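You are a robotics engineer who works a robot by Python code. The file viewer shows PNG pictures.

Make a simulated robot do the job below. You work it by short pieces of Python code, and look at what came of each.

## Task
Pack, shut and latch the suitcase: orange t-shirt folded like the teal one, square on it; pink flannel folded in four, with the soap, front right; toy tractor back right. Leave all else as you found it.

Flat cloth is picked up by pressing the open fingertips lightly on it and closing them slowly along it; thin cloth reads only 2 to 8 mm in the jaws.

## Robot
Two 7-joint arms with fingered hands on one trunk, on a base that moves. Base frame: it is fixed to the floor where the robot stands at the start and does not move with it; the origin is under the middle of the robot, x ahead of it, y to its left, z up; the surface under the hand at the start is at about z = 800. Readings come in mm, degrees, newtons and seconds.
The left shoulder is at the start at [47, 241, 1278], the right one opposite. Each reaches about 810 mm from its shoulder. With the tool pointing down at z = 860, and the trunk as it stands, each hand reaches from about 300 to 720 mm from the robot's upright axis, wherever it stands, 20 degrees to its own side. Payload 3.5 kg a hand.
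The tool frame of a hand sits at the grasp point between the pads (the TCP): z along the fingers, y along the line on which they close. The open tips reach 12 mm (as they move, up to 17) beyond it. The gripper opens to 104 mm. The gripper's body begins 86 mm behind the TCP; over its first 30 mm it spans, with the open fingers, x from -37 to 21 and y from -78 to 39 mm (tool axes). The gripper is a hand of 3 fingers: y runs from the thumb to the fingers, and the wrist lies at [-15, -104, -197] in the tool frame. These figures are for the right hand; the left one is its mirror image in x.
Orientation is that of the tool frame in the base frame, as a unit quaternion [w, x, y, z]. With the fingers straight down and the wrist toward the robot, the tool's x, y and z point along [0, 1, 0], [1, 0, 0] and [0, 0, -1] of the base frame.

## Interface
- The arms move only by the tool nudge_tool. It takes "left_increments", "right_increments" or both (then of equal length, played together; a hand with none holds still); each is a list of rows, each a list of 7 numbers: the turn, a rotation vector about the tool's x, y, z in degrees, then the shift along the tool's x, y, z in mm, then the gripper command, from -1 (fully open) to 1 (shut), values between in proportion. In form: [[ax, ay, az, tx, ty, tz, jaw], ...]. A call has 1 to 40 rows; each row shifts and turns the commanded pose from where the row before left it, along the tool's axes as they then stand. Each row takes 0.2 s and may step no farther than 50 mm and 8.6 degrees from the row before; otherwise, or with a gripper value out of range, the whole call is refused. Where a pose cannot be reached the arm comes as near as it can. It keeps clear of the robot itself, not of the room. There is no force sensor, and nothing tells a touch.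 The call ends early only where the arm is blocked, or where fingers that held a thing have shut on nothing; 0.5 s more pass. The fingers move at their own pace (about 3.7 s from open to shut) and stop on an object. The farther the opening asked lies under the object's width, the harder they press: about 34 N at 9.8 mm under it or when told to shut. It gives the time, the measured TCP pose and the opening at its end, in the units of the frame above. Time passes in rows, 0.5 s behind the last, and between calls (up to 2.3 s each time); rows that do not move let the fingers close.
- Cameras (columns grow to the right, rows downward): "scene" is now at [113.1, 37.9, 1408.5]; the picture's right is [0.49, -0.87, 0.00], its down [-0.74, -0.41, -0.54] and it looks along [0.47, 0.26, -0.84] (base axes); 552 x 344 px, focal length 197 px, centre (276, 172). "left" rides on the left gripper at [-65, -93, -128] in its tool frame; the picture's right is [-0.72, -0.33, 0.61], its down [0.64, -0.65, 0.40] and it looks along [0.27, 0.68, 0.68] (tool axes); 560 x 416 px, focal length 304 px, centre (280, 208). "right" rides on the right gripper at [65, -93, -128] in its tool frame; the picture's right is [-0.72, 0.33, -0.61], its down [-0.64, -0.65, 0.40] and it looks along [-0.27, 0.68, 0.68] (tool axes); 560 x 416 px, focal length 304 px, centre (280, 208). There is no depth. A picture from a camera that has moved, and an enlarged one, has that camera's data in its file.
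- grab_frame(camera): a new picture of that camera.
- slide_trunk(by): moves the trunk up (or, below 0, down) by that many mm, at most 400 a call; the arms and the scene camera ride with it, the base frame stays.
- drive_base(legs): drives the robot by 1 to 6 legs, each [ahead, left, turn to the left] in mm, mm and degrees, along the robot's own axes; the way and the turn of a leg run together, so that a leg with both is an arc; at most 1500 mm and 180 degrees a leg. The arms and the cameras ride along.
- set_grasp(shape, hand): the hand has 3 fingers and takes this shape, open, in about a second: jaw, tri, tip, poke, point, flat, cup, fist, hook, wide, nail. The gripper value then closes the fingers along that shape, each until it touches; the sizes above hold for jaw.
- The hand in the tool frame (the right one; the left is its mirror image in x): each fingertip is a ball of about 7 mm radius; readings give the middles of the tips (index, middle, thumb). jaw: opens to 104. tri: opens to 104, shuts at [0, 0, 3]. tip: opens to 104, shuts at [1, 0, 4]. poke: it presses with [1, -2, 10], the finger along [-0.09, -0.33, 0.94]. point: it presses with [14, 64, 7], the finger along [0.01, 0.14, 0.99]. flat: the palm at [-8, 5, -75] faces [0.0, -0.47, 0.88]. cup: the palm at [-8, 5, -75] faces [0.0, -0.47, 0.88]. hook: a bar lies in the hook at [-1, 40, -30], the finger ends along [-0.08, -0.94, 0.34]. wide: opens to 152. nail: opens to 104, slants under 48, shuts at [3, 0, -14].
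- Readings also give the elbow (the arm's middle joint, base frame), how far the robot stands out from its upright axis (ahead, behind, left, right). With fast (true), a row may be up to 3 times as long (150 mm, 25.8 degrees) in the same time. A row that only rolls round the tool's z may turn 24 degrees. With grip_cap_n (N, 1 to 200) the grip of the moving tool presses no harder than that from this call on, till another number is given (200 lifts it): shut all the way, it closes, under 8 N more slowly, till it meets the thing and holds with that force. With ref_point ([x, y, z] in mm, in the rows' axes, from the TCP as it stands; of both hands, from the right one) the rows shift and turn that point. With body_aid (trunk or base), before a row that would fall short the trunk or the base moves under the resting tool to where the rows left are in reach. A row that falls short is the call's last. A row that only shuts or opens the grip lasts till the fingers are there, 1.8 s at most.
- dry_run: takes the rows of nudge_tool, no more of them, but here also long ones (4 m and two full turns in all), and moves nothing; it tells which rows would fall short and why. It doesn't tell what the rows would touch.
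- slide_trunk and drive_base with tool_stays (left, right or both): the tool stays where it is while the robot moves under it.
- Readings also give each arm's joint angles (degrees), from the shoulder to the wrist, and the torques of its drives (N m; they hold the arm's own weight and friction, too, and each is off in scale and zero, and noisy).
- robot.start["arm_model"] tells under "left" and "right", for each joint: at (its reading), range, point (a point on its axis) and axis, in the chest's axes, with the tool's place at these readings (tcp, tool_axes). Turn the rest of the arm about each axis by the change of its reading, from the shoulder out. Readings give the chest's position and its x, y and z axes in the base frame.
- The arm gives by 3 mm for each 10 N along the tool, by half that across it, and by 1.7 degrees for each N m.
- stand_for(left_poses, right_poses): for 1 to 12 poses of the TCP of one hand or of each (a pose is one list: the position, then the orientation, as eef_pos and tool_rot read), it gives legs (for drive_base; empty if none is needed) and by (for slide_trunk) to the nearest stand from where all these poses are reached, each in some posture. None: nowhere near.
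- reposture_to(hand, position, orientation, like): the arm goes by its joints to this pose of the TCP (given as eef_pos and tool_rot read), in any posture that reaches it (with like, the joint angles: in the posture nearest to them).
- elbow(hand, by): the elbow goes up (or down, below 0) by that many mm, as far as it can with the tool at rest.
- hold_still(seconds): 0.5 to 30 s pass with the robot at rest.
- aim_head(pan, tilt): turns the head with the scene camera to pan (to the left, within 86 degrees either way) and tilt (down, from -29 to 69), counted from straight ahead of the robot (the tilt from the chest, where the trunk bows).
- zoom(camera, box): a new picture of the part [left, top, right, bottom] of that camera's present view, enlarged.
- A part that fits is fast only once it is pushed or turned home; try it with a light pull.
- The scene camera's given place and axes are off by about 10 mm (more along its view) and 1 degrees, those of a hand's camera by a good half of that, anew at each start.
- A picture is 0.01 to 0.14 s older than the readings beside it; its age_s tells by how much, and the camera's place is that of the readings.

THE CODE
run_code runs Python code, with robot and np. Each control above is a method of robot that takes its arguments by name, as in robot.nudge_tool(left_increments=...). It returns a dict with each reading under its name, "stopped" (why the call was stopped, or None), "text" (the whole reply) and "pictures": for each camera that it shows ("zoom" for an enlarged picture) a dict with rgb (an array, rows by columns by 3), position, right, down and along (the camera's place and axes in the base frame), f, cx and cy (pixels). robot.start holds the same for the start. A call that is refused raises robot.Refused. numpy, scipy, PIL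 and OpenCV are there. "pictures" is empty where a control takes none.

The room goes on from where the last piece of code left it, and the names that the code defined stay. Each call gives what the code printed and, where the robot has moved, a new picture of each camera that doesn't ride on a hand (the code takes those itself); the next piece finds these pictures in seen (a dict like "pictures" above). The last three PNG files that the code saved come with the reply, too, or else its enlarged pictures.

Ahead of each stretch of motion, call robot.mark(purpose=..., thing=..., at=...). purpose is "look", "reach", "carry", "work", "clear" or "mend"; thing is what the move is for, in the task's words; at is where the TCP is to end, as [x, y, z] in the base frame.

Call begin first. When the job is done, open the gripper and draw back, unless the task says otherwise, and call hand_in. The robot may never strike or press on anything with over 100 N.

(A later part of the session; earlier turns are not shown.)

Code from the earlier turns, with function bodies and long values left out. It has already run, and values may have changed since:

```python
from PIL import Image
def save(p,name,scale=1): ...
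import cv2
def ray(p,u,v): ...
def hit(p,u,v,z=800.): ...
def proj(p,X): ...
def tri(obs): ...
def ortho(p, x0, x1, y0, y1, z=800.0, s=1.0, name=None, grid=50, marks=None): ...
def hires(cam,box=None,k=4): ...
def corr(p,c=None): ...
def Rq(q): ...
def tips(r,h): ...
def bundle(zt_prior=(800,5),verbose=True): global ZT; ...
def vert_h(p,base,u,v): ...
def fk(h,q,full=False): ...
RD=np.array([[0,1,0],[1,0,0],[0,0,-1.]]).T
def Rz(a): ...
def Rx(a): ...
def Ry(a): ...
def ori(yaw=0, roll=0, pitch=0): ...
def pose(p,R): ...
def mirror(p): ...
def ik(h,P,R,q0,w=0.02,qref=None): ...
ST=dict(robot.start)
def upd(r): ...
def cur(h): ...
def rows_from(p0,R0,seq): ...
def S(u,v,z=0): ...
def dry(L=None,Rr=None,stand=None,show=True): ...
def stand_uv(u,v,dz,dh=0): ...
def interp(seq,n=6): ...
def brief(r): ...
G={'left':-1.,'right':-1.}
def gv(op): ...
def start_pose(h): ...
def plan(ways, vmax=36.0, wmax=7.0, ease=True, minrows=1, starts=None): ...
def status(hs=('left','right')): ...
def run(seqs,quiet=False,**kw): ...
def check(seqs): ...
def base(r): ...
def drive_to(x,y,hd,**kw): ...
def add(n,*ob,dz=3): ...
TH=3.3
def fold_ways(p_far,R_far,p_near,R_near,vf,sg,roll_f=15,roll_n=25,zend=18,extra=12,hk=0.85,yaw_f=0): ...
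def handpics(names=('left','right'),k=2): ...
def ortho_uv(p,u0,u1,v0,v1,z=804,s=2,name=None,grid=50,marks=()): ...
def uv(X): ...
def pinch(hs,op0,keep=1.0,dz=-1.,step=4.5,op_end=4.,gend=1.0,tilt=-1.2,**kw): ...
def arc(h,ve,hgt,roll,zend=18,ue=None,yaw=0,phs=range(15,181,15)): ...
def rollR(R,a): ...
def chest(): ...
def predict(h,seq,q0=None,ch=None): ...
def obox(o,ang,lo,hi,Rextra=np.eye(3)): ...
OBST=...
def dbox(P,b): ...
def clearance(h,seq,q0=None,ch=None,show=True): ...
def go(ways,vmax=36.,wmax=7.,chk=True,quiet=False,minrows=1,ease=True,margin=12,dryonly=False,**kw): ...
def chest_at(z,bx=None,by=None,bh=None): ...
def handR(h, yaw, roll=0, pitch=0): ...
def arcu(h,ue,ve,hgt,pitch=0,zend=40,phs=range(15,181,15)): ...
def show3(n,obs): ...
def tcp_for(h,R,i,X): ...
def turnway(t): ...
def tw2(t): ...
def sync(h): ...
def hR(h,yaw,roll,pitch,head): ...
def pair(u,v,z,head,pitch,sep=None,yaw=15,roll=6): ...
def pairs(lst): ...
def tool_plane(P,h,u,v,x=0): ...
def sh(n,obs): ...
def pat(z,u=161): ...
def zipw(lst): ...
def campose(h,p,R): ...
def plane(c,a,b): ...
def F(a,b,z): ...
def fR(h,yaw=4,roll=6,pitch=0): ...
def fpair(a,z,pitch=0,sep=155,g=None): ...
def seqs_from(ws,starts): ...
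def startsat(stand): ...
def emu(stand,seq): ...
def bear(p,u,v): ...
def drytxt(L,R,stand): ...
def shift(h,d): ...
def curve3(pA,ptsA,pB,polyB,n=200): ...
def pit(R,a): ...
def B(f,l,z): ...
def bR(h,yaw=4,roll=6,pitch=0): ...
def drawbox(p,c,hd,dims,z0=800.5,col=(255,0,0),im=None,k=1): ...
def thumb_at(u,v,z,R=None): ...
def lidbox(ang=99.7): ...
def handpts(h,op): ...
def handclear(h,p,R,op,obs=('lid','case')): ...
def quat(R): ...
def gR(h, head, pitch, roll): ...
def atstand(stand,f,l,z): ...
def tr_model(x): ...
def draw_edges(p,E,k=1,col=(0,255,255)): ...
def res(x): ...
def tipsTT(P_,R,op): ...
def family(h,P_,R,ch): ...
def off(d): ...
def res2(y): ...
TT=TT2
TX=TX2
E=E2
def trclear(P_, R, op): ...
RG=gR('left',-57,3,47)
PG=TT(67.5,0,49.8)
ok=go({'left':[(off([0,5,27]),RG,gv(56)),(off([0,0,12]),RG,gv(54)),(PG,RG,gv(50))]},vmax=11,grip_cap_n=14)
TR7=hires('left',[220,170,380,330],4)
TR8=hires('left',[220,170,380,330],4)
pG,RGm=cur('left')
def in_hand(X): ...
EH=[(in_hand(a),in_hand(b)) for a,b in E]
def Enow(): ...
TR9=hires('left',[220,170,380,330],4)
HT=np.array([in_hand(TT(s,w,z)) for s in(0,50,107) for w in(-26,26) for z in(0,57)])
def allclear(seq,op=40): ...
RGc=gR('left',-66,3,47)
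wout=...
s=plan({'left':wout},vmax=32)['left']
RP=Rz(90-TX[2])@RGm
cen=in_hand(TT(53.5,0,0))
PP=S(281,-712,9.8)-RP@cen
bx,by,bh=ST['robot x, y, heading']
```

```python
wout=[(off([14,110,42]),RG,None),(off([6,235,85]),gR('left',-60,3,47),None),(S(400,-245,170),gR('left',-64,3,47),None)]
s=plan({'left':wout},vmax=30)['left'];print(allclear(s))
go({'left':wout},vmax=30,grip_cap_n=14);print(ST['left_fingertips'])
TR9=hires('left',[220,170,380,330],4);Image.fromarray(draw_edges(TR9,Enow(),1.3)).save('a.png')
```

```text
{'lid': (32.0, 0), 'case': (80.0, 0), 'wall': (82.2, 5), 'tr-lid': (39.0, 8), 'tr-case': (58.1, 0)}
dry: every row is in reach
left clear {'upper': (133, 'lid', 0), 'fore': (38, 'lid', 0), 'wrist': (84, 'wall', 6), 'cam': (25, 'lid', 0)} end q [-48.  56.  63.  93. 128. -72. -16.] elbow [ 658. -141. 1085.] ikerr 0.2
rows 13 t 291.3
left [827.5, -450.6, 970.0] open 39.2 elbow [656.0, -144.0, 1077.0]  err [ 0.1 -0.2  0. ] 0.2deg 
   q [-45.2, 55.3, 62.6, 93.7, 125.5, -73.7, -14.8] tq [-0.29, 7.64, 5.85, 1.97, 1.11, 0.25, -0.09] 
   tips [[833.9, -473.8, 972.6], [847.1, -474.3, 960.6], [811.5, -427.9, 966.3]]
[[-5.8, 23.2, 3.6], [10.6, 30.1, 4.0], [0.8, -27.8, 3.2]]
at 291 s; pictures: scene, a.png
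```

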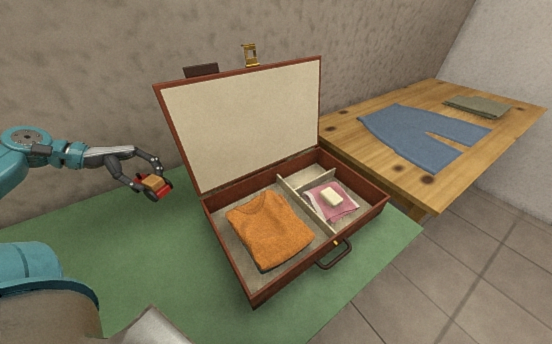

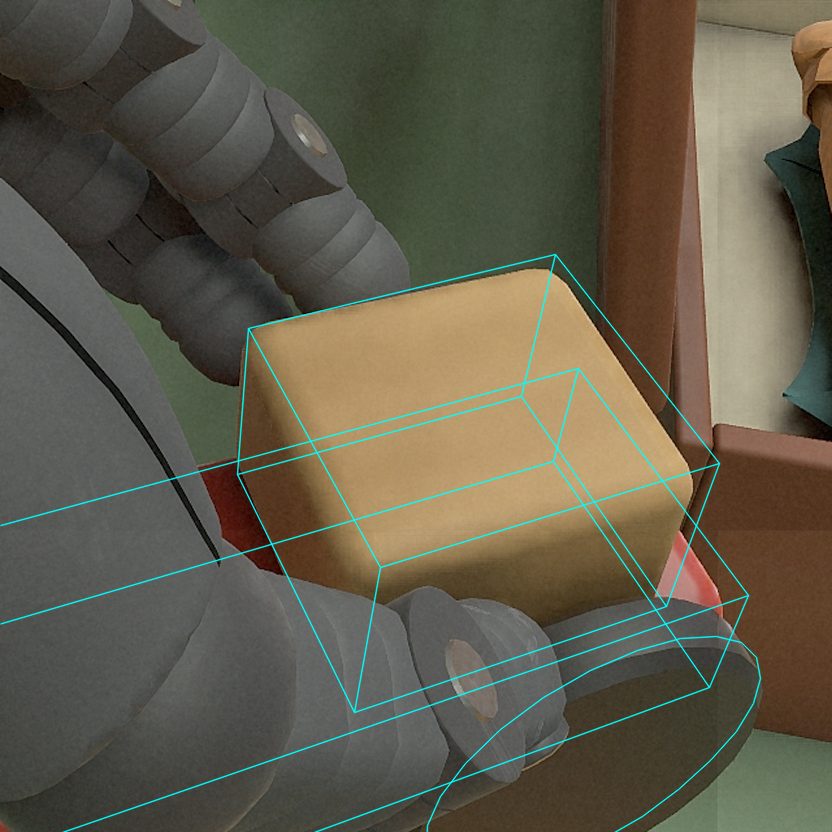

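```python
HH=hires('scene',[70,130,190,210],6)
im=draw_edges(HH,Enow(),1.6);p,R=cur('left');Hp=handpts('left',37);X=p+Hp[:,:3]@R.T;U=proj(corr(HH),X)*1.6
dep=(X-corr(HH)['position'])@corr(HH)['along']
for (u,v),d,r_ in zip(U,dep,Hp[:,3]): cv2.circle(im,(int(u),int(v)),int(r_*HH['f']*1.6/d),(255,255,0),1,cv2.LINE_AA)
Image.fromarray(im).save('a.png');save(HH,'b.png',1.6)
bx,by,bh=ST['robot x, y, heading']
for stand in[(75,-860,0),(80,-820,0),(95,-790,-8)]:
    st=startsat((*stand,0))['left'];print(stand,uv(st[0]).round(),st[0].round())
    s2=plan({'left':[(S(120,-470,200),Rz(3)@RP,None),(PP+Rz(TH)@[-35,45,115],RP,None),(PP+[0,0,70],RP,None),(PP,RP,None)]},starts={'left':st},vmax=40)['left']
    clearance('left',s2,ch=chest_at(1179,*stand));drytxt(s2,None,(*stand,0))
    # path of the hand while driving
    o=[]
    for t in np.linspace(0,1,12):
        dh=stand[2]-bh;a=np.radians(dh);d=Rz(-bh)@np.array([stand[0]-bx,stand[1]-by,0]);d=Rz(-dh/2)@d*(a/2)/np.sin(a/2)
        at=a*t;dd=Rz(dh*t/2)@d*t*(np.sin(at/2)/(at/2) if t>0 else 1);b=np.array([bx,by,0])+Rz(bh)@dd
        o.append((b+Rz(dh*t)@(p-[bx,by,0]),Rz(dh*t)@R,0));
    print(allclear(o),[x[0][:2].round().tolist() for x in o[::3]])
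```

```text
(75, -860, 0) [ -37. -122.] [ 384. -352.  970.]
left clear {'upper': (298, 'case', 20), 'fore': (138, 'case', 20), 'wrist': (6, 'case', 20), 'cam': (76, 'case', 20)} end q [-64. 145.  48. 104.   5. -16. 161.] elbow [ 408. -464. 1231.] ikerr 181.8
every row is in reach
{'lid': (64.8, 0), 'case': (117.6, 0), 'wall': (124.3, 0), 'tr-lid': (48.7, 0), 'tr-case': (69.7, 0)} [[828.0, -451.0], [721.0, -377.0], [598.0, -337.0], [469.0, -334.0]]
(80, -820, 0) [-29. -82.] [ 389. -312.  970.]
left clear {'upper': (305, 'case', 21), 'fore': (146, 'case', 21), 'wrist': (6, 'case', 21), 'cam': (76, 'case', 21)} end q [-64. 145.  50. 107.   9. -18. 157.] elbow [ 413. -425. 1232.] ikerr 207.8
every row is in reach
{'lid': (64.8, 0), 'case': (117.6, 0), 'wall': (124.3, 0), 'tr-lid': (48.7, 0), 'tr-case': (69.7, 0)} [[828.0, -451.0], [727.0, -367.0], [606.0, -316.0], [476.0, -301.0]]
(95, -790, -8) [  52. -105.] [ 472. -330.  970.]
left clear {'upper': (284, 'table', 7), 'fore': (133, 'case', 20), 'wrist': (6, 'case', 20), 'cam': (76, 'case', 20)} end q [-64. 145.  47. 106.   7. -21. 164.] elbow [ 480. -444. 1231.] ikerr 165.7
every row is in reach
{'lid': (64.8, 0), 'case': (117.6, 0), 'wall': (124.3, 0), 'tr-lid': (48.7, 0), 'tr-case': (69.7, 0)} [[828.0, -451.0], [744.0, -385.0], [647.0, -343.0], [543.0, -327.0]]
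at 291 s; pictures: scene, a.png, b.png
```

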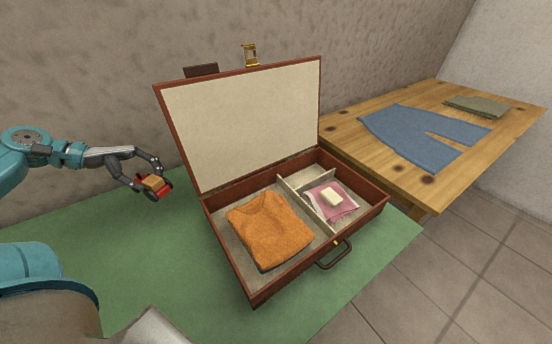

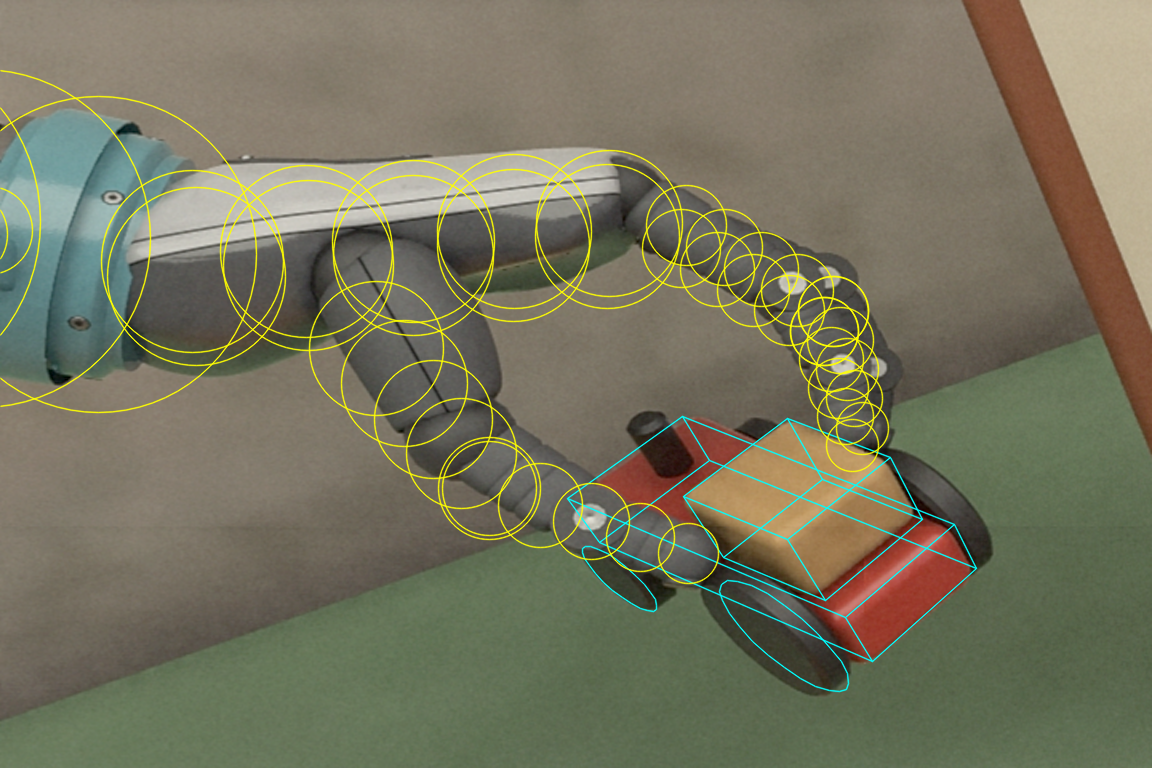

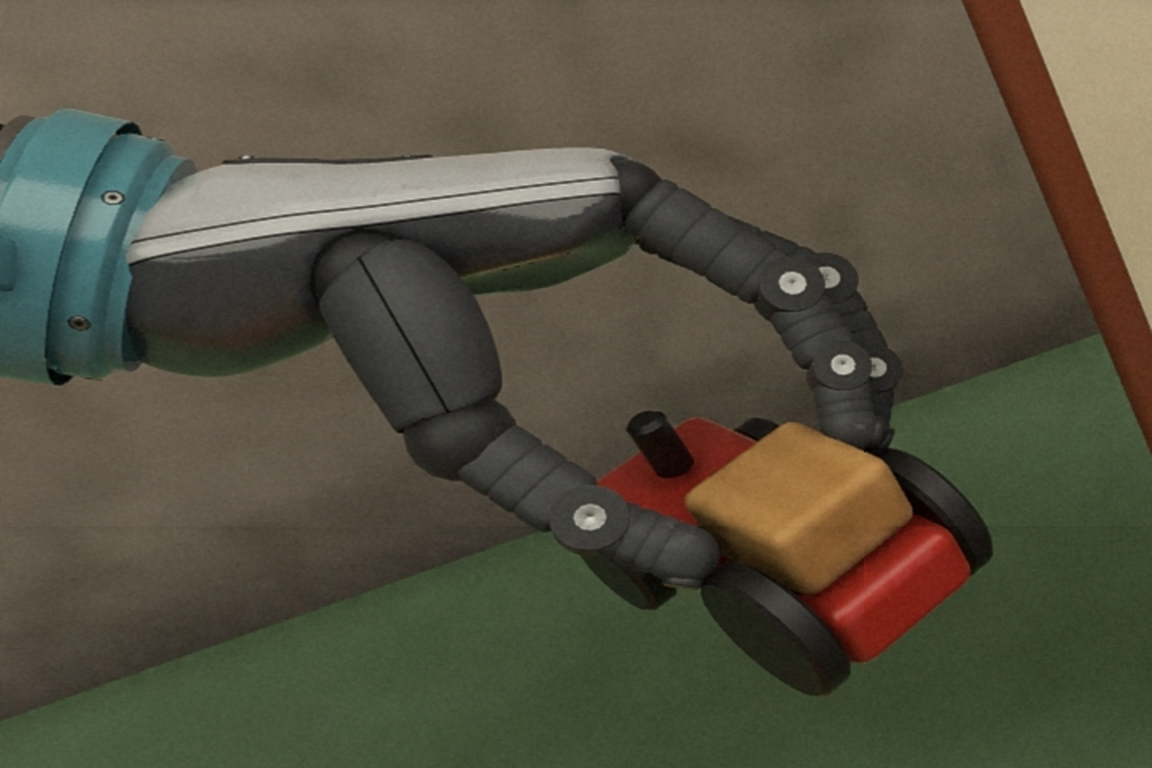

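```python
def lidpt(th,rad,nor,v):
    t=np.radians(th);return S(349-rad*np.cos(t)+nor*np.sin(t),v,87+rad*np.sin(t)+nor*np.cos(t))
def lidpose(th,rad=317.5,nor=6,v=-447,a0=30,a1=-33,yaw=0):
    al=a1+(a0-a1)*th/99.7;return lidpt(th,rad,nor,v),Rz(TH-yaw)@Ry(-(90-th+al))@RD
RP2=Rz(TH)@Ry(-6)@Rx(-5)@Rz(-TH)@RP
PP2=S(274.5,-724,67)
Hp=handpts('left',37);Hp[10:20,1]+=np.r_[np.linspace(5,7,5),np.linspace(7,0,5)]
OB2={'back':obox(S(0,0,0),TH,(337,-815,0),(344.5,-337,85)),'div':obox(S(0,0,0),TH,(240.5,-808,0),(246,-610,52)),'div2':obox(S(0,0,0),TH,(43,-613,0),(337,-607,53)),'lid':OBST['lid'],'shirt':obox(S(0,0,0),TH,(60,-570,0),(300,-370,68))}
def placeclear(P_,R):
    X=P_+Hp[:,:3]@R.T;o={n:round(float((dbox(X,b)-Hp[:,3]).min()),1) for n,b in OB2.items()}
    for n,s_,r_ in(('fw',16,12.6),('rw',85.7,21)):
        for w in(26,-26):
            C=np.array([P_+R@in_hand(TT(s_+r_*np.cos(a),w,.5+r_+r_*np.sin(a))) for a in np.linspace(0,6.3,40)]);o[n+('n' if w>0 else 'f')]=(round(C[:,2].min()-810,1),round(min(uv(c)[0] for c in C),1))
    return o
print(placeclear(PP2,RP2))
for stand in[(80,-840,0),(70,-880,0),(90,-850,6)]:
    st=startsat((*stand,0))['left'];print('==',stand)
    w=[(S(120,-470,200),Rz(3)@RP,None),(PP2+Rz(TH)@[-35,45,110],RP2,None),(PP2,RP2,None),(PP2+Rz(TH)@[-20,30,90],RP2,None),(lidpt(99.7,370,-40,-447),lidpose(99.7)[1],None)]+[(*lidpose(t),None) for t in(99.7,80,60,40,20,0)]
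    s2=plan({'left':w},starts={'left':st},vmax=70,wmax=14,ease=False)['left'];print(len(s2));drytxt(s2,None,(*stand,0))
    ch=chest_at(1179,*stand);OB=OBST.pop('lid');clearance('left',s2[10:],q0=[70,20,-70,70,100,-40,0],ch=ch);OBST['lid']=OB
```

```text
{'back': 1.6, 'div': 2.2, 'div2': 44.3, 'lid': 14.9, 'shirt': 36.6, 'fwn': (np.float64(0.9), np.float64(251.7)), 'fwf': (np.float64(6.3), np.float64(303.4)), 'rwn': (np.float64(6.9), np.float64(249.3)), 'rwf': (np.float64(12.3), np.float64(301.0))}
== (80, -840, 0)
28
left hand would fall short: row 25, 26, 27, 28 (row 25: joint 4 at its end (1 is at the shoulder); short by 60.0 mm and 4.0 degrees; another posture of the arm reaches the last pose; with body_aid the robot looks for a place from which the rows are in reach)
left clear {'upper': (62, 'case', 1), 'fore': (30, 'case', 0), 'wrist': (12, 'case', 0), 'cam': (64, 'table', 17)} end q [  44.   46. -107.  133.  -70. -103.   98.] elbow [ 282. -402.  982.] ikerr 58.2
== (70, -880, 0)
27
left hand would fall short: row 24, 25, 26, 27 (row 24: joint 4 at its end (1 is at the shoulder); short by 54.0 mm and 3.0 degrees; another posture of the arm reaches the last pose; with body_aid the robot looks for a place from which the rows are in reach)
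left clear {'upper': (71, 'case', 0), 'fore': (40, 'case', 0), 'wrist': (28, 'case', 0), 'cam': (64, 'table', 16)} end q [ 34.  56. -95. 133. -72. -92. 103.] elbow [ 228. -406. 1000.] ikerr 67.2
== (90, -850, 6)
28
left hand would fall short: row 25, 26, 27, 28 (row 25: joint 4 at its end (1 is at the shoulder); short by 40.0 mm and 2.0 degrees; another posture of the arm reaches the last pose; with body_aid the robot looks for a place from which the rows are in reach)
left clear {'upper': (73, 'case', 0), 'fore': (43, 'case', 1), 'wrist': (28, 'case', 1), 'cam': (64, 'table', 17)} end q [  45.   44. -107.  132.  -69.  -98.   98.] elbow [ 255. -399.  980.] ikerr 52.6
at 291 s; pictures: scene
```

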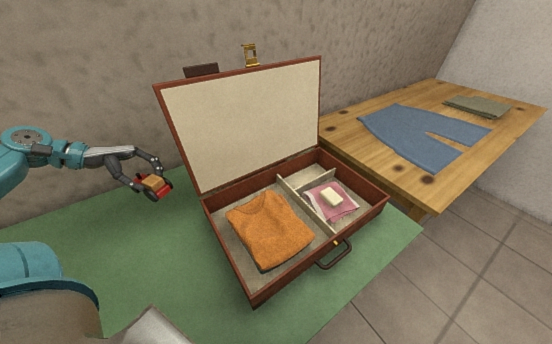

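```python
def emu2(stand,seq):
    # emulate another stand and trunk height through the chest frame
    c0,R0=chest();c1,R1=chest_at(ST['chest position'][2]+stand[3],*stand[:3]);c0m,R0m=chest_at(ST['chest position'][2]);M=R0m@R1.T
    return [(c0m+M@(p-c1),M@R,g) for p,R,g in seq]
for stand in[(85,-830,0,130),(85,-860,0,130),(85,-830,0,90),(85,-800,0,110)]:
    print('==',stand);ch=chest_at(1179+stand[3],*stand[:3])
    s2=[(lidpt(99.7,370,-40,-447),lidpose(99.7)[1],-1)]+[(*lidpose(t),-1) for t in(99.7,90,80,70,60,50,40,30,20,10,0)]
    pre=[(PP2+Rz(TH)@[-60,100,150+stand[3]],RP2,-1)]
    o=predict('left',s2,[90,10,-70,50,60,-50,20],ch)
    print([round(float(np.linalg.norm(p+R@[15,-104,-197]-(ch[0]+ch[1]@[20,240.5,0])))) for p,R,g in s2]);print([x[0].round().tolist() for x in o[1::5]],[x[1].round().tolist() for x in o[1::5]],max(x[3] for x in o))
    r=robot.dry_run(left_increments=rows_from(*cur('left'),emu2(stand,[(S(120,-470,200+stand[3]),RP,-1)]+pre+s2)));print(r['text'][:260])
```

```text
== (85, -830, 0, 130)
[533, 561, 499, 436, 376, 323, 283, 266, 275, 309, 361, 422]
[[91.0, 14.0, -73.0, 43.0, 43.0, -52.0, 40.0], [66.0, 47.0, -81.0, 133.0, -6.0, -89.0, 85.0], [34.0, 34.0, -108.0, 99.0, -67.0, -98.0, 120.0]] [[424.0, -543.0, 1306.0], [329.0, -389.0, 1211.0], [253.0, -444.0, 1076.0]] 0.045848637679112986
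every row is in reach
left fingertips at the last pose, as now bent (base frame): [[556.0, -697.0, 741.0], [573.0, -692.0, 746.0], [545.0, -666.0, 702.0]]
== (85, -860, 0, 130)
[530, 559, 497, 433, 371, 317, 277, 259, 268, 303, 355, 417]
[[90.0, 18.0, -72.0, 45.0, 45.0, -51.0, 37.0], [64.0, 53.0, -78.0, 135.0, -5.0, -84.0, 84.0], [30.0, 40.0, -103.0, 100.0, -70.0, -94.0, 122.0]] [[420.0, -553.0, 1304.0], [305.0, -395.0, 1214.0], [233.0, -449.0, 1083.0]] 0.044887225977763394
every row is in reach
left fingertips at the last pose, as now bent (base frame): [[582.0, -683.0, 741.0], [599.0, -678.0, 746.0], [571.0, -652.0, 702.0]]
== (85, -830, 0, 90)
[530, 553, 492, 428, 365, 308, 262, 237, 239, 270, 320, 380]
[[96.0, 16.0, -72.0, 48.0, 44.0, -57.0, 40.0], [75.0, 47.0, -80.0, 138.0, 2.0, -94.0, 84.0], [41.0, 37.0, -114.0, 110.0, -65.0, -104.0, 114.0]] [[434.0, -531.0, 1283.0], [350.0, -387.0, 1196.0], [280.0, -431.0, 1053.0]] 7.284004548252881
every row is in reach
left fingertips at the last pose, as now bent (base frame): [[559.0, -702.0, 794.0], [576.0, -697.0, 799.0], [549.0, -673.0, 754.0]]
== (85, -800, 0, 110)
[535, 561, 500, 437, 376, 323, 282, 261, 268, 299, 348, 408]
[[94.0, 11.0, -73.0, 44.0, 42.0, -55.0, 42.0], [73.0, 41.0, -84.0, 134.0, -2.0, -96.0, 86.0], [42.0, 29.0, -116.0, 102.0, -61.0, -106.0, 117.0]] [[432.0, -528.0, 1297.0], [363.0, -385.0, 1204.0], [290.0, -437.0, 1061.0]] 0.04463038413887221
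every row is in reach
left fingertips at the last pose, as now bent (base frame): [[531.0, -715.0, 768.0], [548.0, -710.0, 772.0], [521.0, -684.0, 728.0]]
at 291 s; pictures: scene
```

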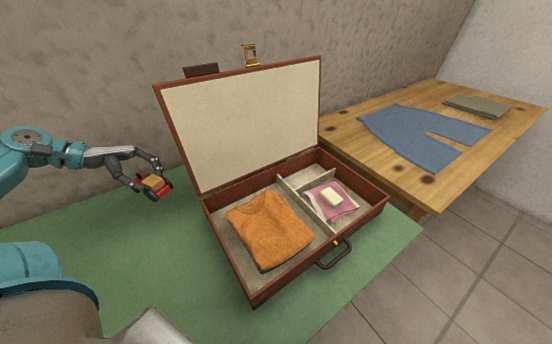

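```python
robot.mark(purpose='carry',thing='toy tractor',at=list(map(float,PP2)))
drive_to(85,-838,0)
upd(robot.aim_head(pan=0,tilt=40));status();print(ST['left_fingertips'])
sync('left')
wl=[(S(110,-430,195),Rz(4)@RP,None),(PP2+Rz(TH)@[-40,60,115],RP2,None),(PP2+Rz(TH)@[0,0,68],RP2,None)]
s=plan({'left':wl},vmax=38)['left'];print(allclear(s));go({'left':wl},vmax=38,dryonly=True)
print(dry(s+[(PP2,RP2,s[-1][2])],show=False)['text'])
```

```text
stopped None base [77.6, -837.1, -1.2] chest [134.1, -838.4, 1179.7] [0.9885, -0.0243, -0.1495] travel [-274.0, 480.0] out [560.0, 240.0, 720.0, 600.0]
left [403.7, -340.3, 969.8] open 39.2 elbow [53.0, -333.0, 1077.0]  
   q [-45.2, 55.5, 62.5, 93.4, 125.7, -73.8, -14.9] tq [0.15, 7.32, 6.17, 2.29, 1.05, 0.2, -0.07] 
   tips [[426.9, -346.4, 972.4], [434.0, -335.4, 960.3], [376.0, -342.6, 966.1]]
right [551.4, -1242.0, 974.6] open 98.5 elbow [177.0, -1381.0, 1171.0]  
   q [65.6, 88.3, -59.0, 116.0, 75.5, -50.0, 28.6] tq [9.38, 3.9, 7.66, -0.41, -0.17, 0.41, -0.02] 
   tips [[608.8, -1231.4, 975.2], [610.8, -1248.2, 973.7], [493.1, -1246.0, 969.1]]
[[-5.8, 23.2, 3.6], [10.6, 30.1, 4.0], [0.8, -27.8, 3.2]]
{'lid': (28.2, 19), 'case': (35.4, 19), 'wall': (325.4, 19), 'tr-lid': (42.8, 19), 'tr-case': (-8.0, 19)}
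dry: every row is in reach
left clear {'upper': (303, 'case', 15), 'fore': (150, 'case', 14), 'wrist': (66, 'case', 19), 'cam': (136, 'case', 19)} end q [-64. 145.  53. 105.  -1. -19. 167.] elbow [ 417. -450. 1238.] ikerr 148.8
every row is in reach
left fingertips at the last pose, as now bent (base frame): [[752.0, -941.0, 873.0], [761.0, -932.0, 860.0], [703.0, -937.0, 860.0]]
at 296 s; pictures: scene
```

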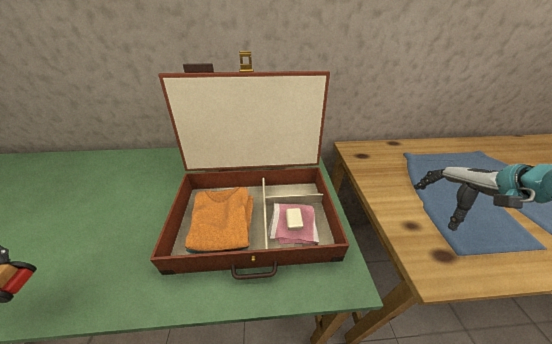

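```python
HC=hires('scene',[250,150,360,260],6)
go({'left':wl},vmax=36,grip_cap_n=14);print(ST['left_fingertips'])
PL,PR=handpics()
def box_edges(u0,u1,v0,v1,z): 
    C=[S(u0,v0,z),S(u1,v0,z),S(u1,v1,z),S(u0,v1,z)];return [(C[i],C[(i+1)%4]) for i in range(4)]
CE=box_edges(240.5,246,-808,-613,52)+box_edges(337,344.5,-815,-337,85)+box_edges(43,337,-613,-607,53)+box_edges(246,337,-808,-613,10)
Image.fromarray(draw_edges(HC,CE,1.3)).save('a.png')
Image.fromarray(draw_edges(PL,CE+Enow(),2)).save('b.png')
```

```text
dry: every row is in reach
left clear {'upper': (303, 'case', 15), 'fore': (151, 'case', 15), 'wrist': (66, 'case', 20), 'cam': (136, 'case', 20)} end q [-64. 145.  53. 105.  -1. -19. 167.] elbow [ 417. -450. 1238.] ikerr 148.8
rows 21 t 301.3
left [730.7, -936.1, 934.4] open 39.2 elbow [397.0, -598.0, 989.0]  err [ 1.  -0.3 -0.6] 0.2deg 
   q [56.3, 5.2, -45.6, 70.6, 37.1, -37.0, 56.3] tq [13.59, -2.77, 4.29, 5.92, 0.06, 1.03, 0.01] 
   tips [[753.3, -942.7, 940.1], [762.1, -932.8, 928.2], [703.6, -937.9, 927.7]]
[[-5.8, 23.2, 3.6], [10.6, 30.1, 4.0], [0.8, -27.8, 3.2]]
at 301 s; pictures: scene, right.png, a.png, b.png
```

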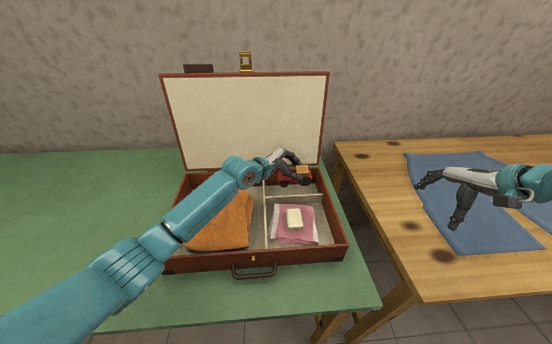

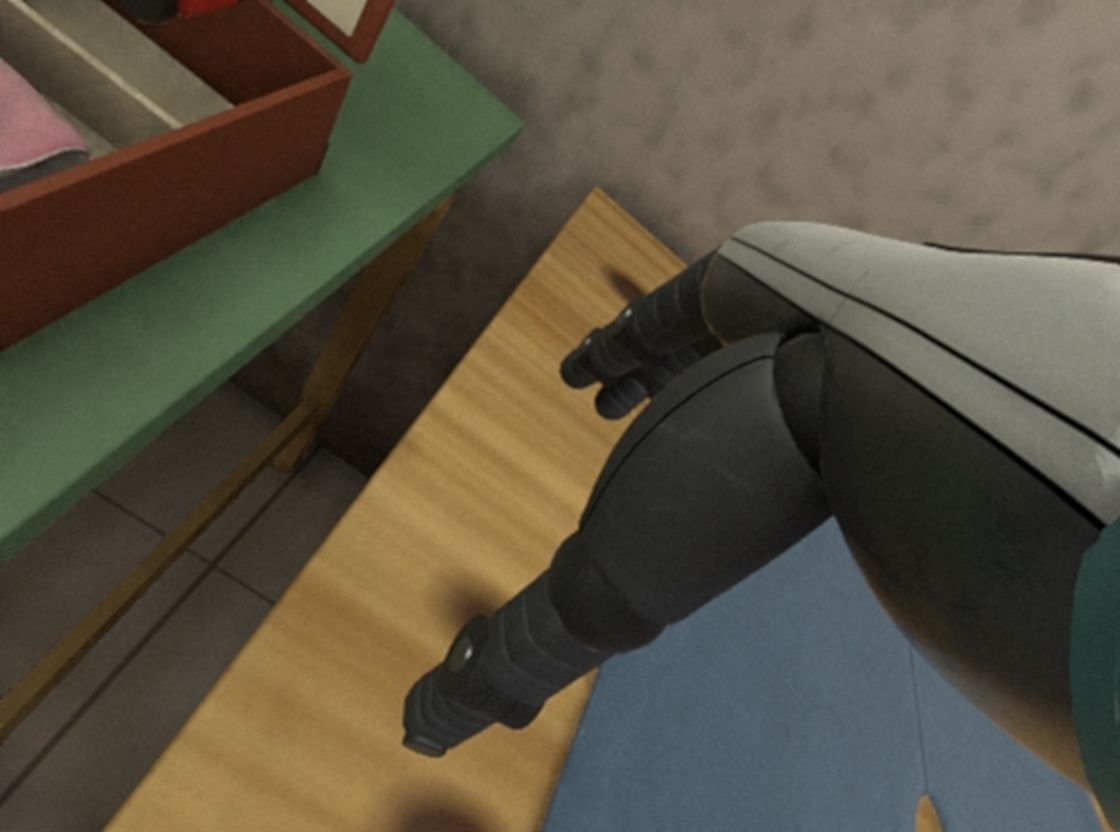

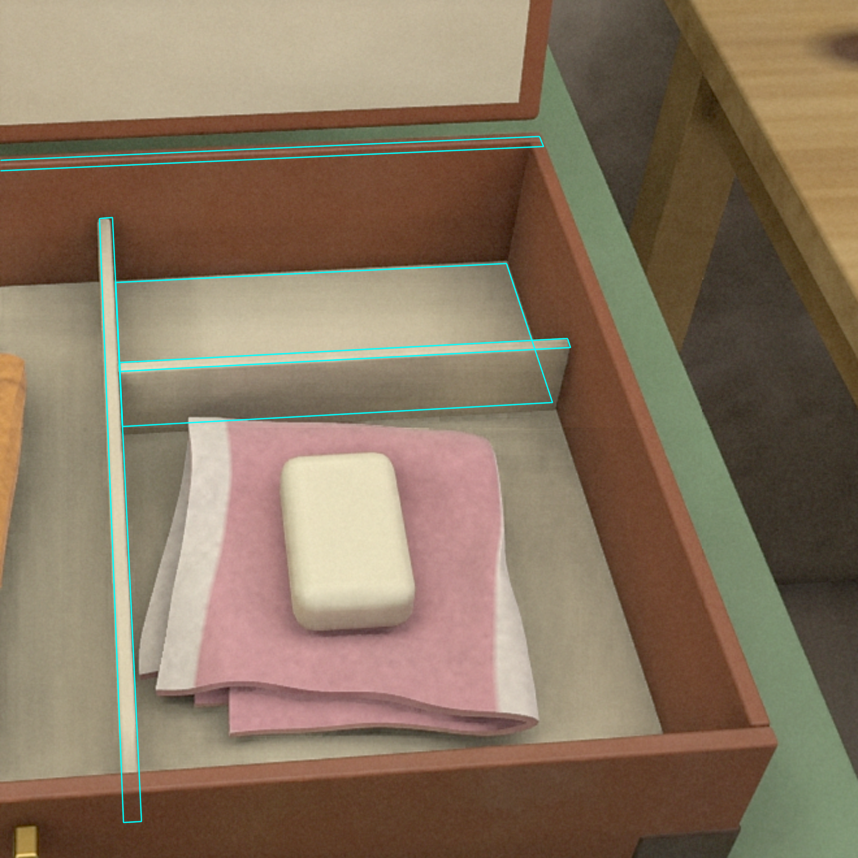

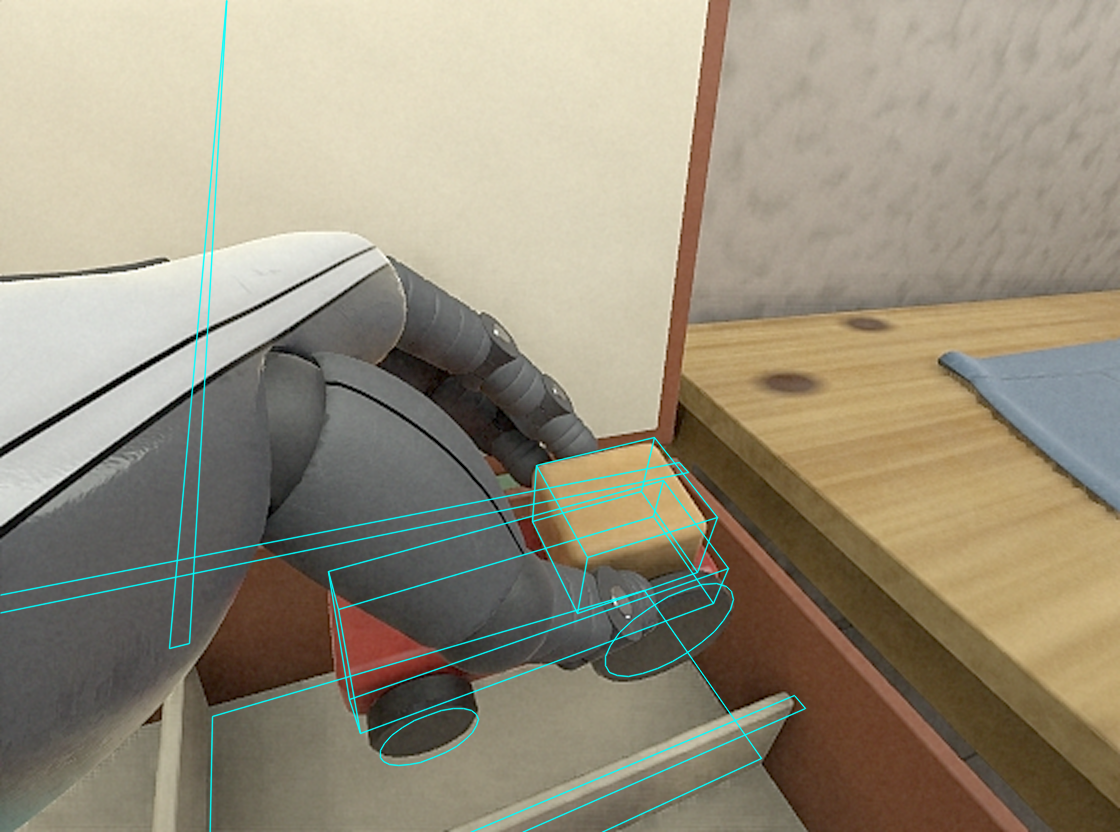

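```python
s=plan({'left':[(PP2,RP2,None)]},vmax=12)['left'];clearance('left',s)
ZL=hires('left',[200,310,430,416],5);Image.fromarray(draw_edges(ZL,CE+Enow(),1)).save('a.png')
sh('div right end top back',[(PL,785/2,693/2),(HC,568/1.3,340/1.3)]);sh('div right end top front',[(PL,793/2,701/2),(HC,570/1.3,347/1.3)])
sh('floor corner',[(PL,767/2,768/2),(HC,556/1.3,408/1.3)])
```

```text
left clear {'upper': (63, 'case', 5), 'fore': (21, 'case', 7), 'wrist': (-2, 'case', 7), 'cam': (68, 'case', 7)} end q [ 54.   4. -49.  61.  42. -26.  50.] elbow [ 386. -605.  977.] ikerr 0.0
div right end top back [  710.9 -1023.8   845.3] uv [ 250.6 -810.8] [[0.1, -0.4], [-0.3, 0.4]]
div right end top front [  706.9 -1024.1   845.6] uv [ 246.6 -810.8] [[-0.0, 0.1], [0.1, -0.1]]
floor corner [  702.5 -1022.3   809.3] uv [ 242.3 -808.8] [[0.4, -0.7], [-0.7, 0.7]]
at 301 s; pictures: a.png
```

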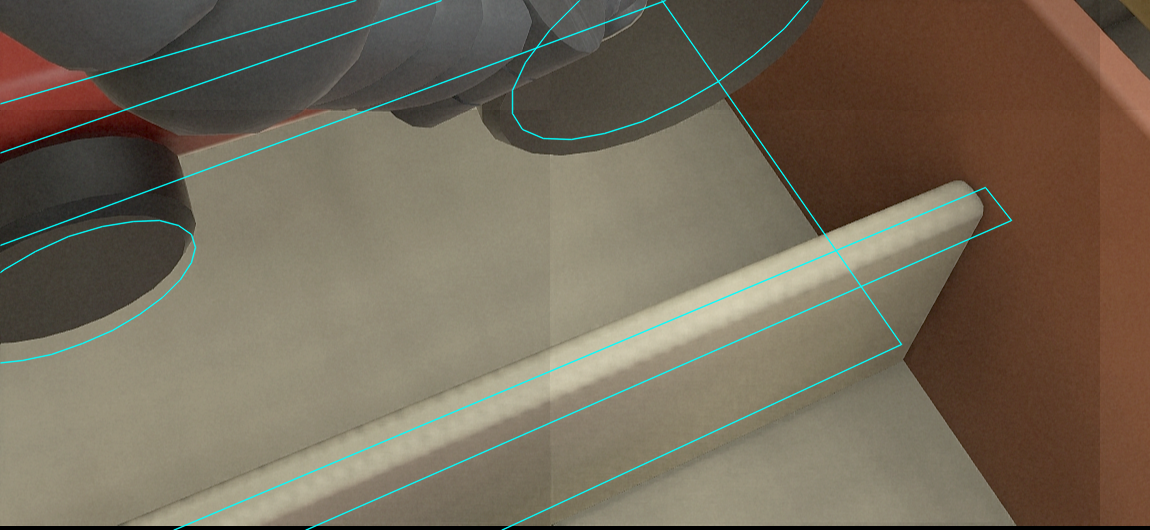

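```python
PP2=S(275,-724,66.8)
s=plan({'left':[(PP2+[0,0,30],RP2,None),(PP2+[0,0,10],RP2,None)]},vmax=12)['left']+[(PP2+[0,0,z],RP2,G['left']) for z in(6,3,0)]
check({'left':s});run({'left':s},grip_cap_n=14);print(ST['left_fingertips'])
PL,PR=handpics();HC=hires('scene',[250,150,360,230],6);Image.fromarray(draw_edges(HC,Enow(),1.5)).save('a.png')
```

```text
dry: every row is in reach
rows 10 t 304.3
left [731.3, -935.2, 866.3] open 39.2 elbow [388.0, -604.0, 977.0]  err [ 1.1  0.6 -0.5] 0.3deg 
   q [53.9, 4.1, -49.3, 60.7, 41.3, -25.6, 50.5] tq [12.81, -3.12, 3.37, 6.11, 0.3, 0.71, -0.04] 
   tips [[754.9, -941.5, 873.2], [763.7, -931.6, 860.0], [704.1, -937.3, 859.7]]
[[-6.5, 24.4, 2.8], [10.9, 31.1, 4.0], [0.6, -27.9, 3.3]]
at 304 s; pictures: scene, left.png, right.png, a.png
```

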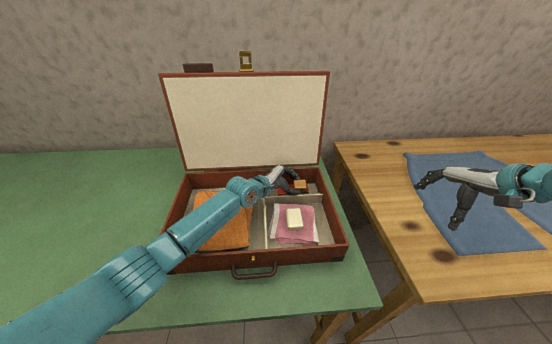

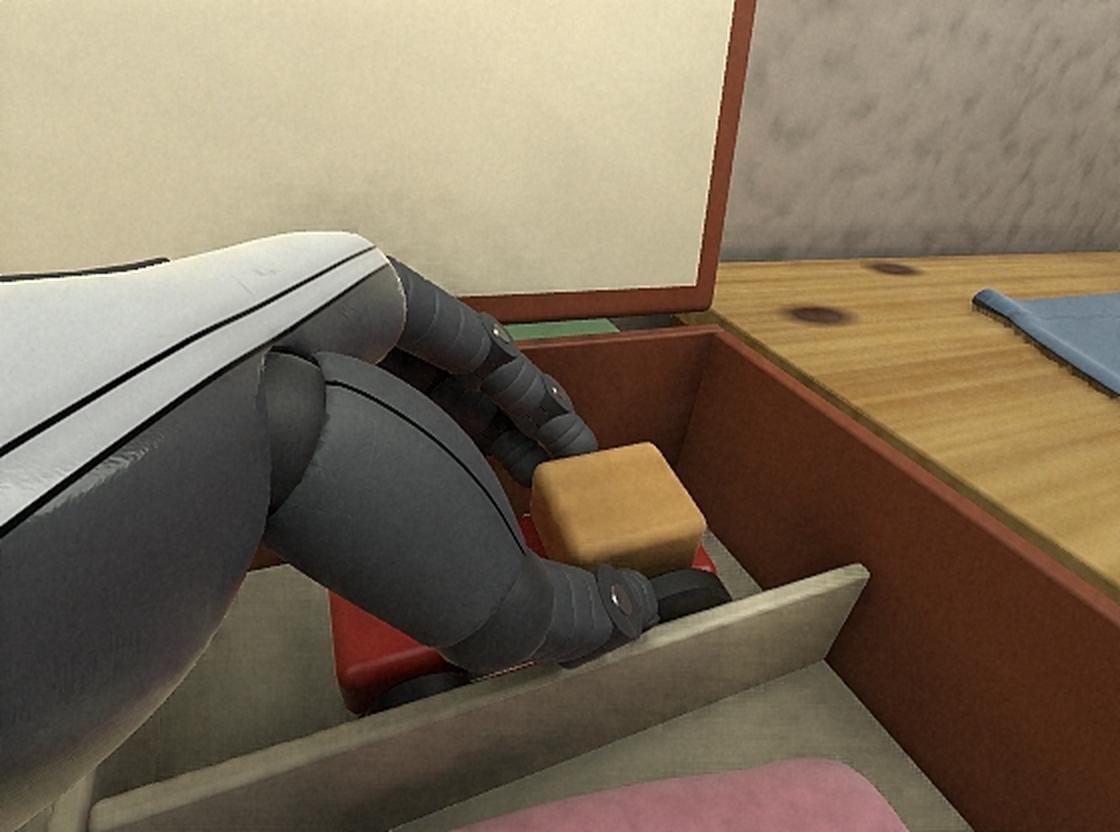

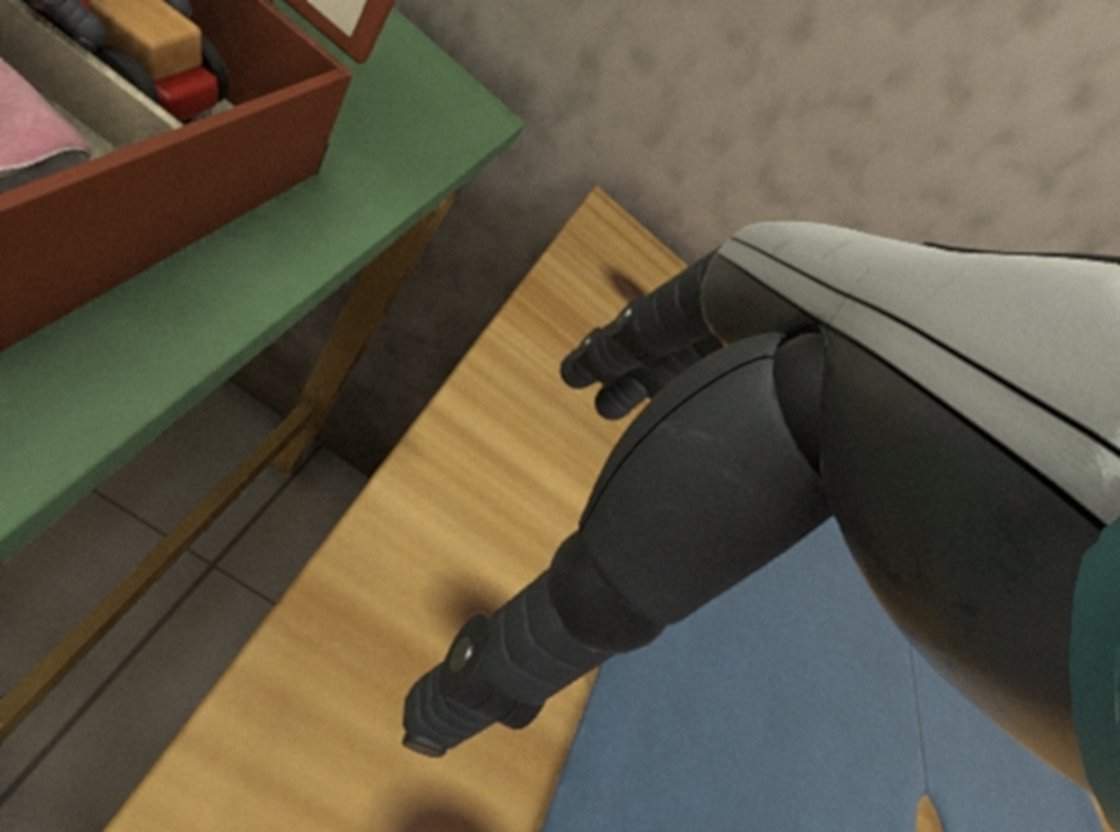

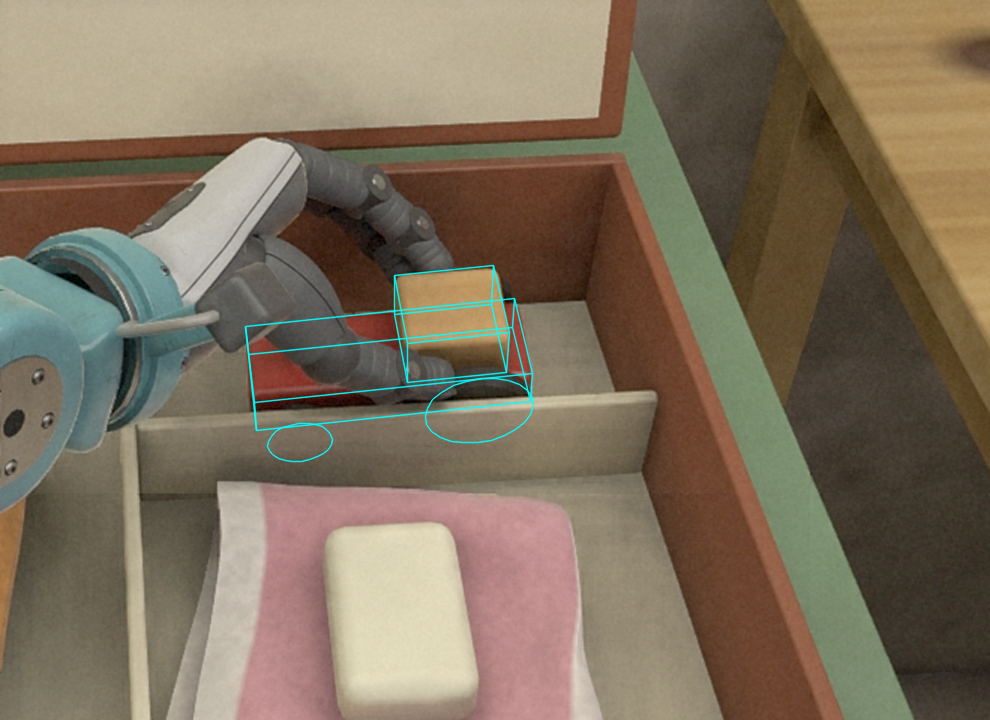

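```python
g0=G['left']
s=[(PP2+[0,0,-1],RP2,g0),(PP2+[0,0,-1.3],RP2,gv(34)),(PP2+[-.5,0,-1.2],RP2,gv(39)),(PP2+[-1,0,-1],RP2,gv(43)),(PP2+[-1,0,-.5],RP2,gv(47)),(PP2+[-1,0,0],RP2,gv(50)),(PP2+[-1,0,0],RP2,gv(50))]
robot.mark(purpose='clear',thing='toy tractor',at=list(map(float,PP2+[-20,20,90])))
run({'left':s},grip_cap_n=14);print(ST['left_fingertips'])
PL,=handpics(('left',));HC=hires('scene',[250,150,360,230],6);save(HC,'a.png',1.5)
```

```text
rows 7 t 305.9
left [729.3, -935.6, 866.0] open 50.0 elbow [387.0, -604.0, 976.0]  err [ 0.1  0.2 -0.8] 0.2deg 
   q [53.6, 4.1, -49.2, 61.2, 41.0, -25.8, 50.7] tq [13.41, -2.12, 3.4, 5.17, 0.14, 0.8, -0.1] 
   tips [[761.6, -942.4, 872.1], [763.2, -932.3, 859.3], [695.7, -937.9, 858.5]]
[[-5.2, 32.9, 4.4], [11.2, 32.5, 4.6], [0.4, -34.3, 3.4]]
at 306 s; pictures: scene, left.png, a.png
```

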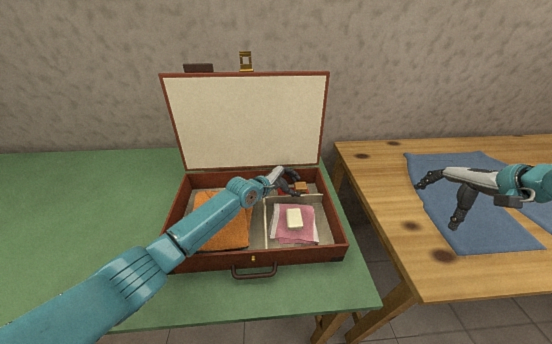

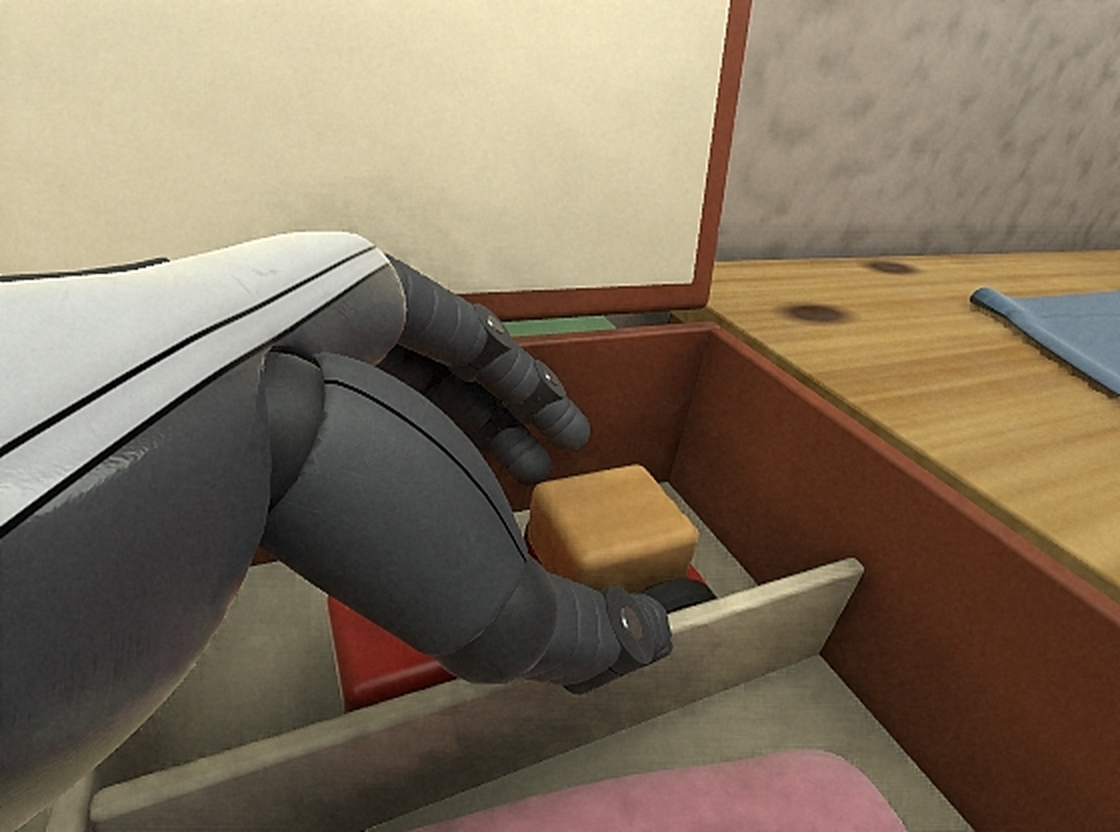

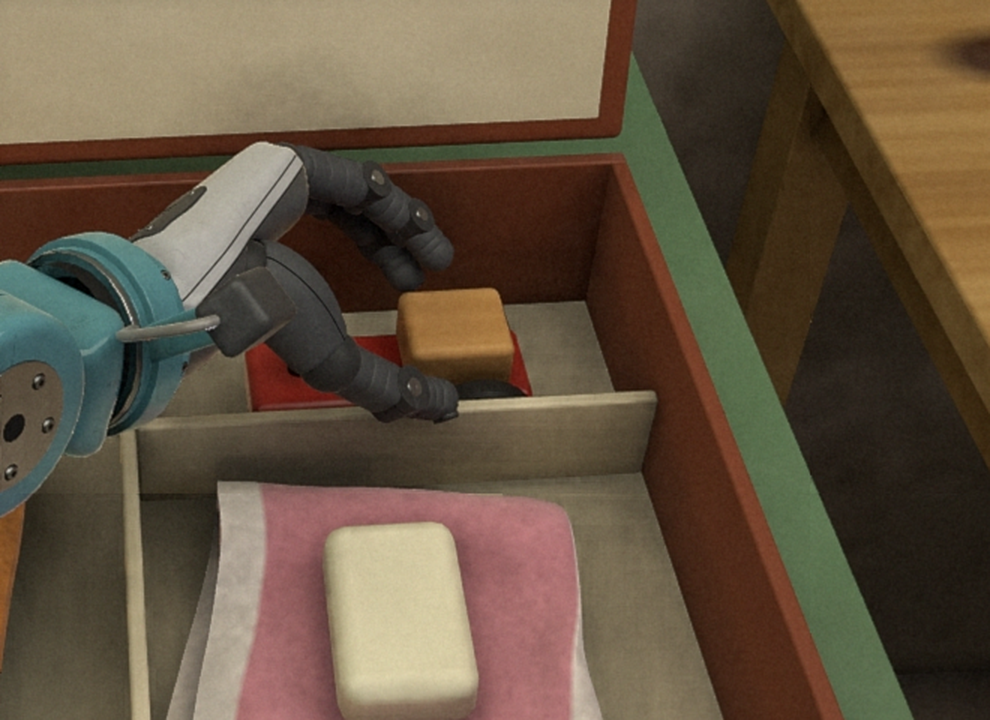

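```python
RL0=lidpose(99.7)[1]
wl=[(PP2+[-3,0,22],RP2,gv(50)),(PP2+[-15,12,70],RP2,gv(50)),(S(250,-600,215),gR('left',-3,14,22),gv(48)),(S(265,-480,290),gR('left',0,20,4),gv(46))]
s=plan({'left':wl},vmax=30)['left'];print([handclear('left',p,R,50,('lid',))['lid'] for p,R,g in s])
ok=go({'left':wl},vmax=30,margin=-5)
robot.mark(purpose='reach',thing='suitcase lid',at=list(map(float,lidpose(99.7)[0])))
if ok and not ok['stopped']:
    base(robot.slide_trunk(by=130));status()
HC=hires('scene',[140,140,370,300],5);save(HC,'a.png',1)
PL,=handpics(('left',))
```

```text
[17.8, 25.3, 36.5, 46.3, 54.8, 61.6, 67.0, 71.2, 74.0, 76.1, 77.5, 78.0, 77.5, 76.8]
dry: every row is in reach
left clear {'upper': (62, 'case', 0), 'fore': (33, 'case', 0), 'wrist': (11, 'case', 0), 'cam': (80, 'case', 0)} end q [ 74.  29. -45. 107.  25. -93.  53.] elbow [ 421. -477. 1082.] ikerr 0.0
rows 14 t 309.2
left [705.4, -693.2, 1090.2] open 46.2 elbow [420.0, -477.0, 1082.0]  err [-0.8 -0.5  0.2] 0.2deg 
   q [74.2, 28.8, -45.4, 106.9, 24.9, -92.8, 53.2] tq [12.93, 0.09, 5.25, 2.06, -0.5, 0.42, -0.04] 
   tips [[735.7, -697.1, 1096.9], [734.6, -679.5, 1095.8], [677.4, -695.7, 1076.3]]
stopped None base [77.6, -837.4, -1.2] chest [102.2, -837.9, 1309.7] [0.9979, -0.0242, -0.06] travel [-404.0, 350.0] out [670.0, 240.0, 380.0, 600.0]
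left [706.6, -693.3, 1218.5] open 46.2 elbow [393.0, -536.0, 1176.0]  
   q [61.9, 15.8, -30.1, 98.0, 13.0, -92.2, 36.8] tq [13.83, -0.21, 3.54, 3.97, -0.32, 0.52, -0.02] 
   tips [[737.0, -697.2, 1225.0], [735.8, -679.6, 1223.9], [678.5, -695.8, 1204.7]]
right [551.7, -1241.8, 1104.0] open 98.5 elbow [175.0, -1373.0, 1265.0]  
   q [43.2, 78.7, -36.4, 109.1, 72.9, -57.3, 24.4] tq [11.88, 6.04, 8.16, 0.44, -0.07, 0.37, 0.04] 
   tips [[609.1, -1231.2, 1104.4], [611.1, -1247.9, 1102.9], [493.4, -1245.8, 1098.7]]
at 311 s; pictures: scene, a.png, left.png
```

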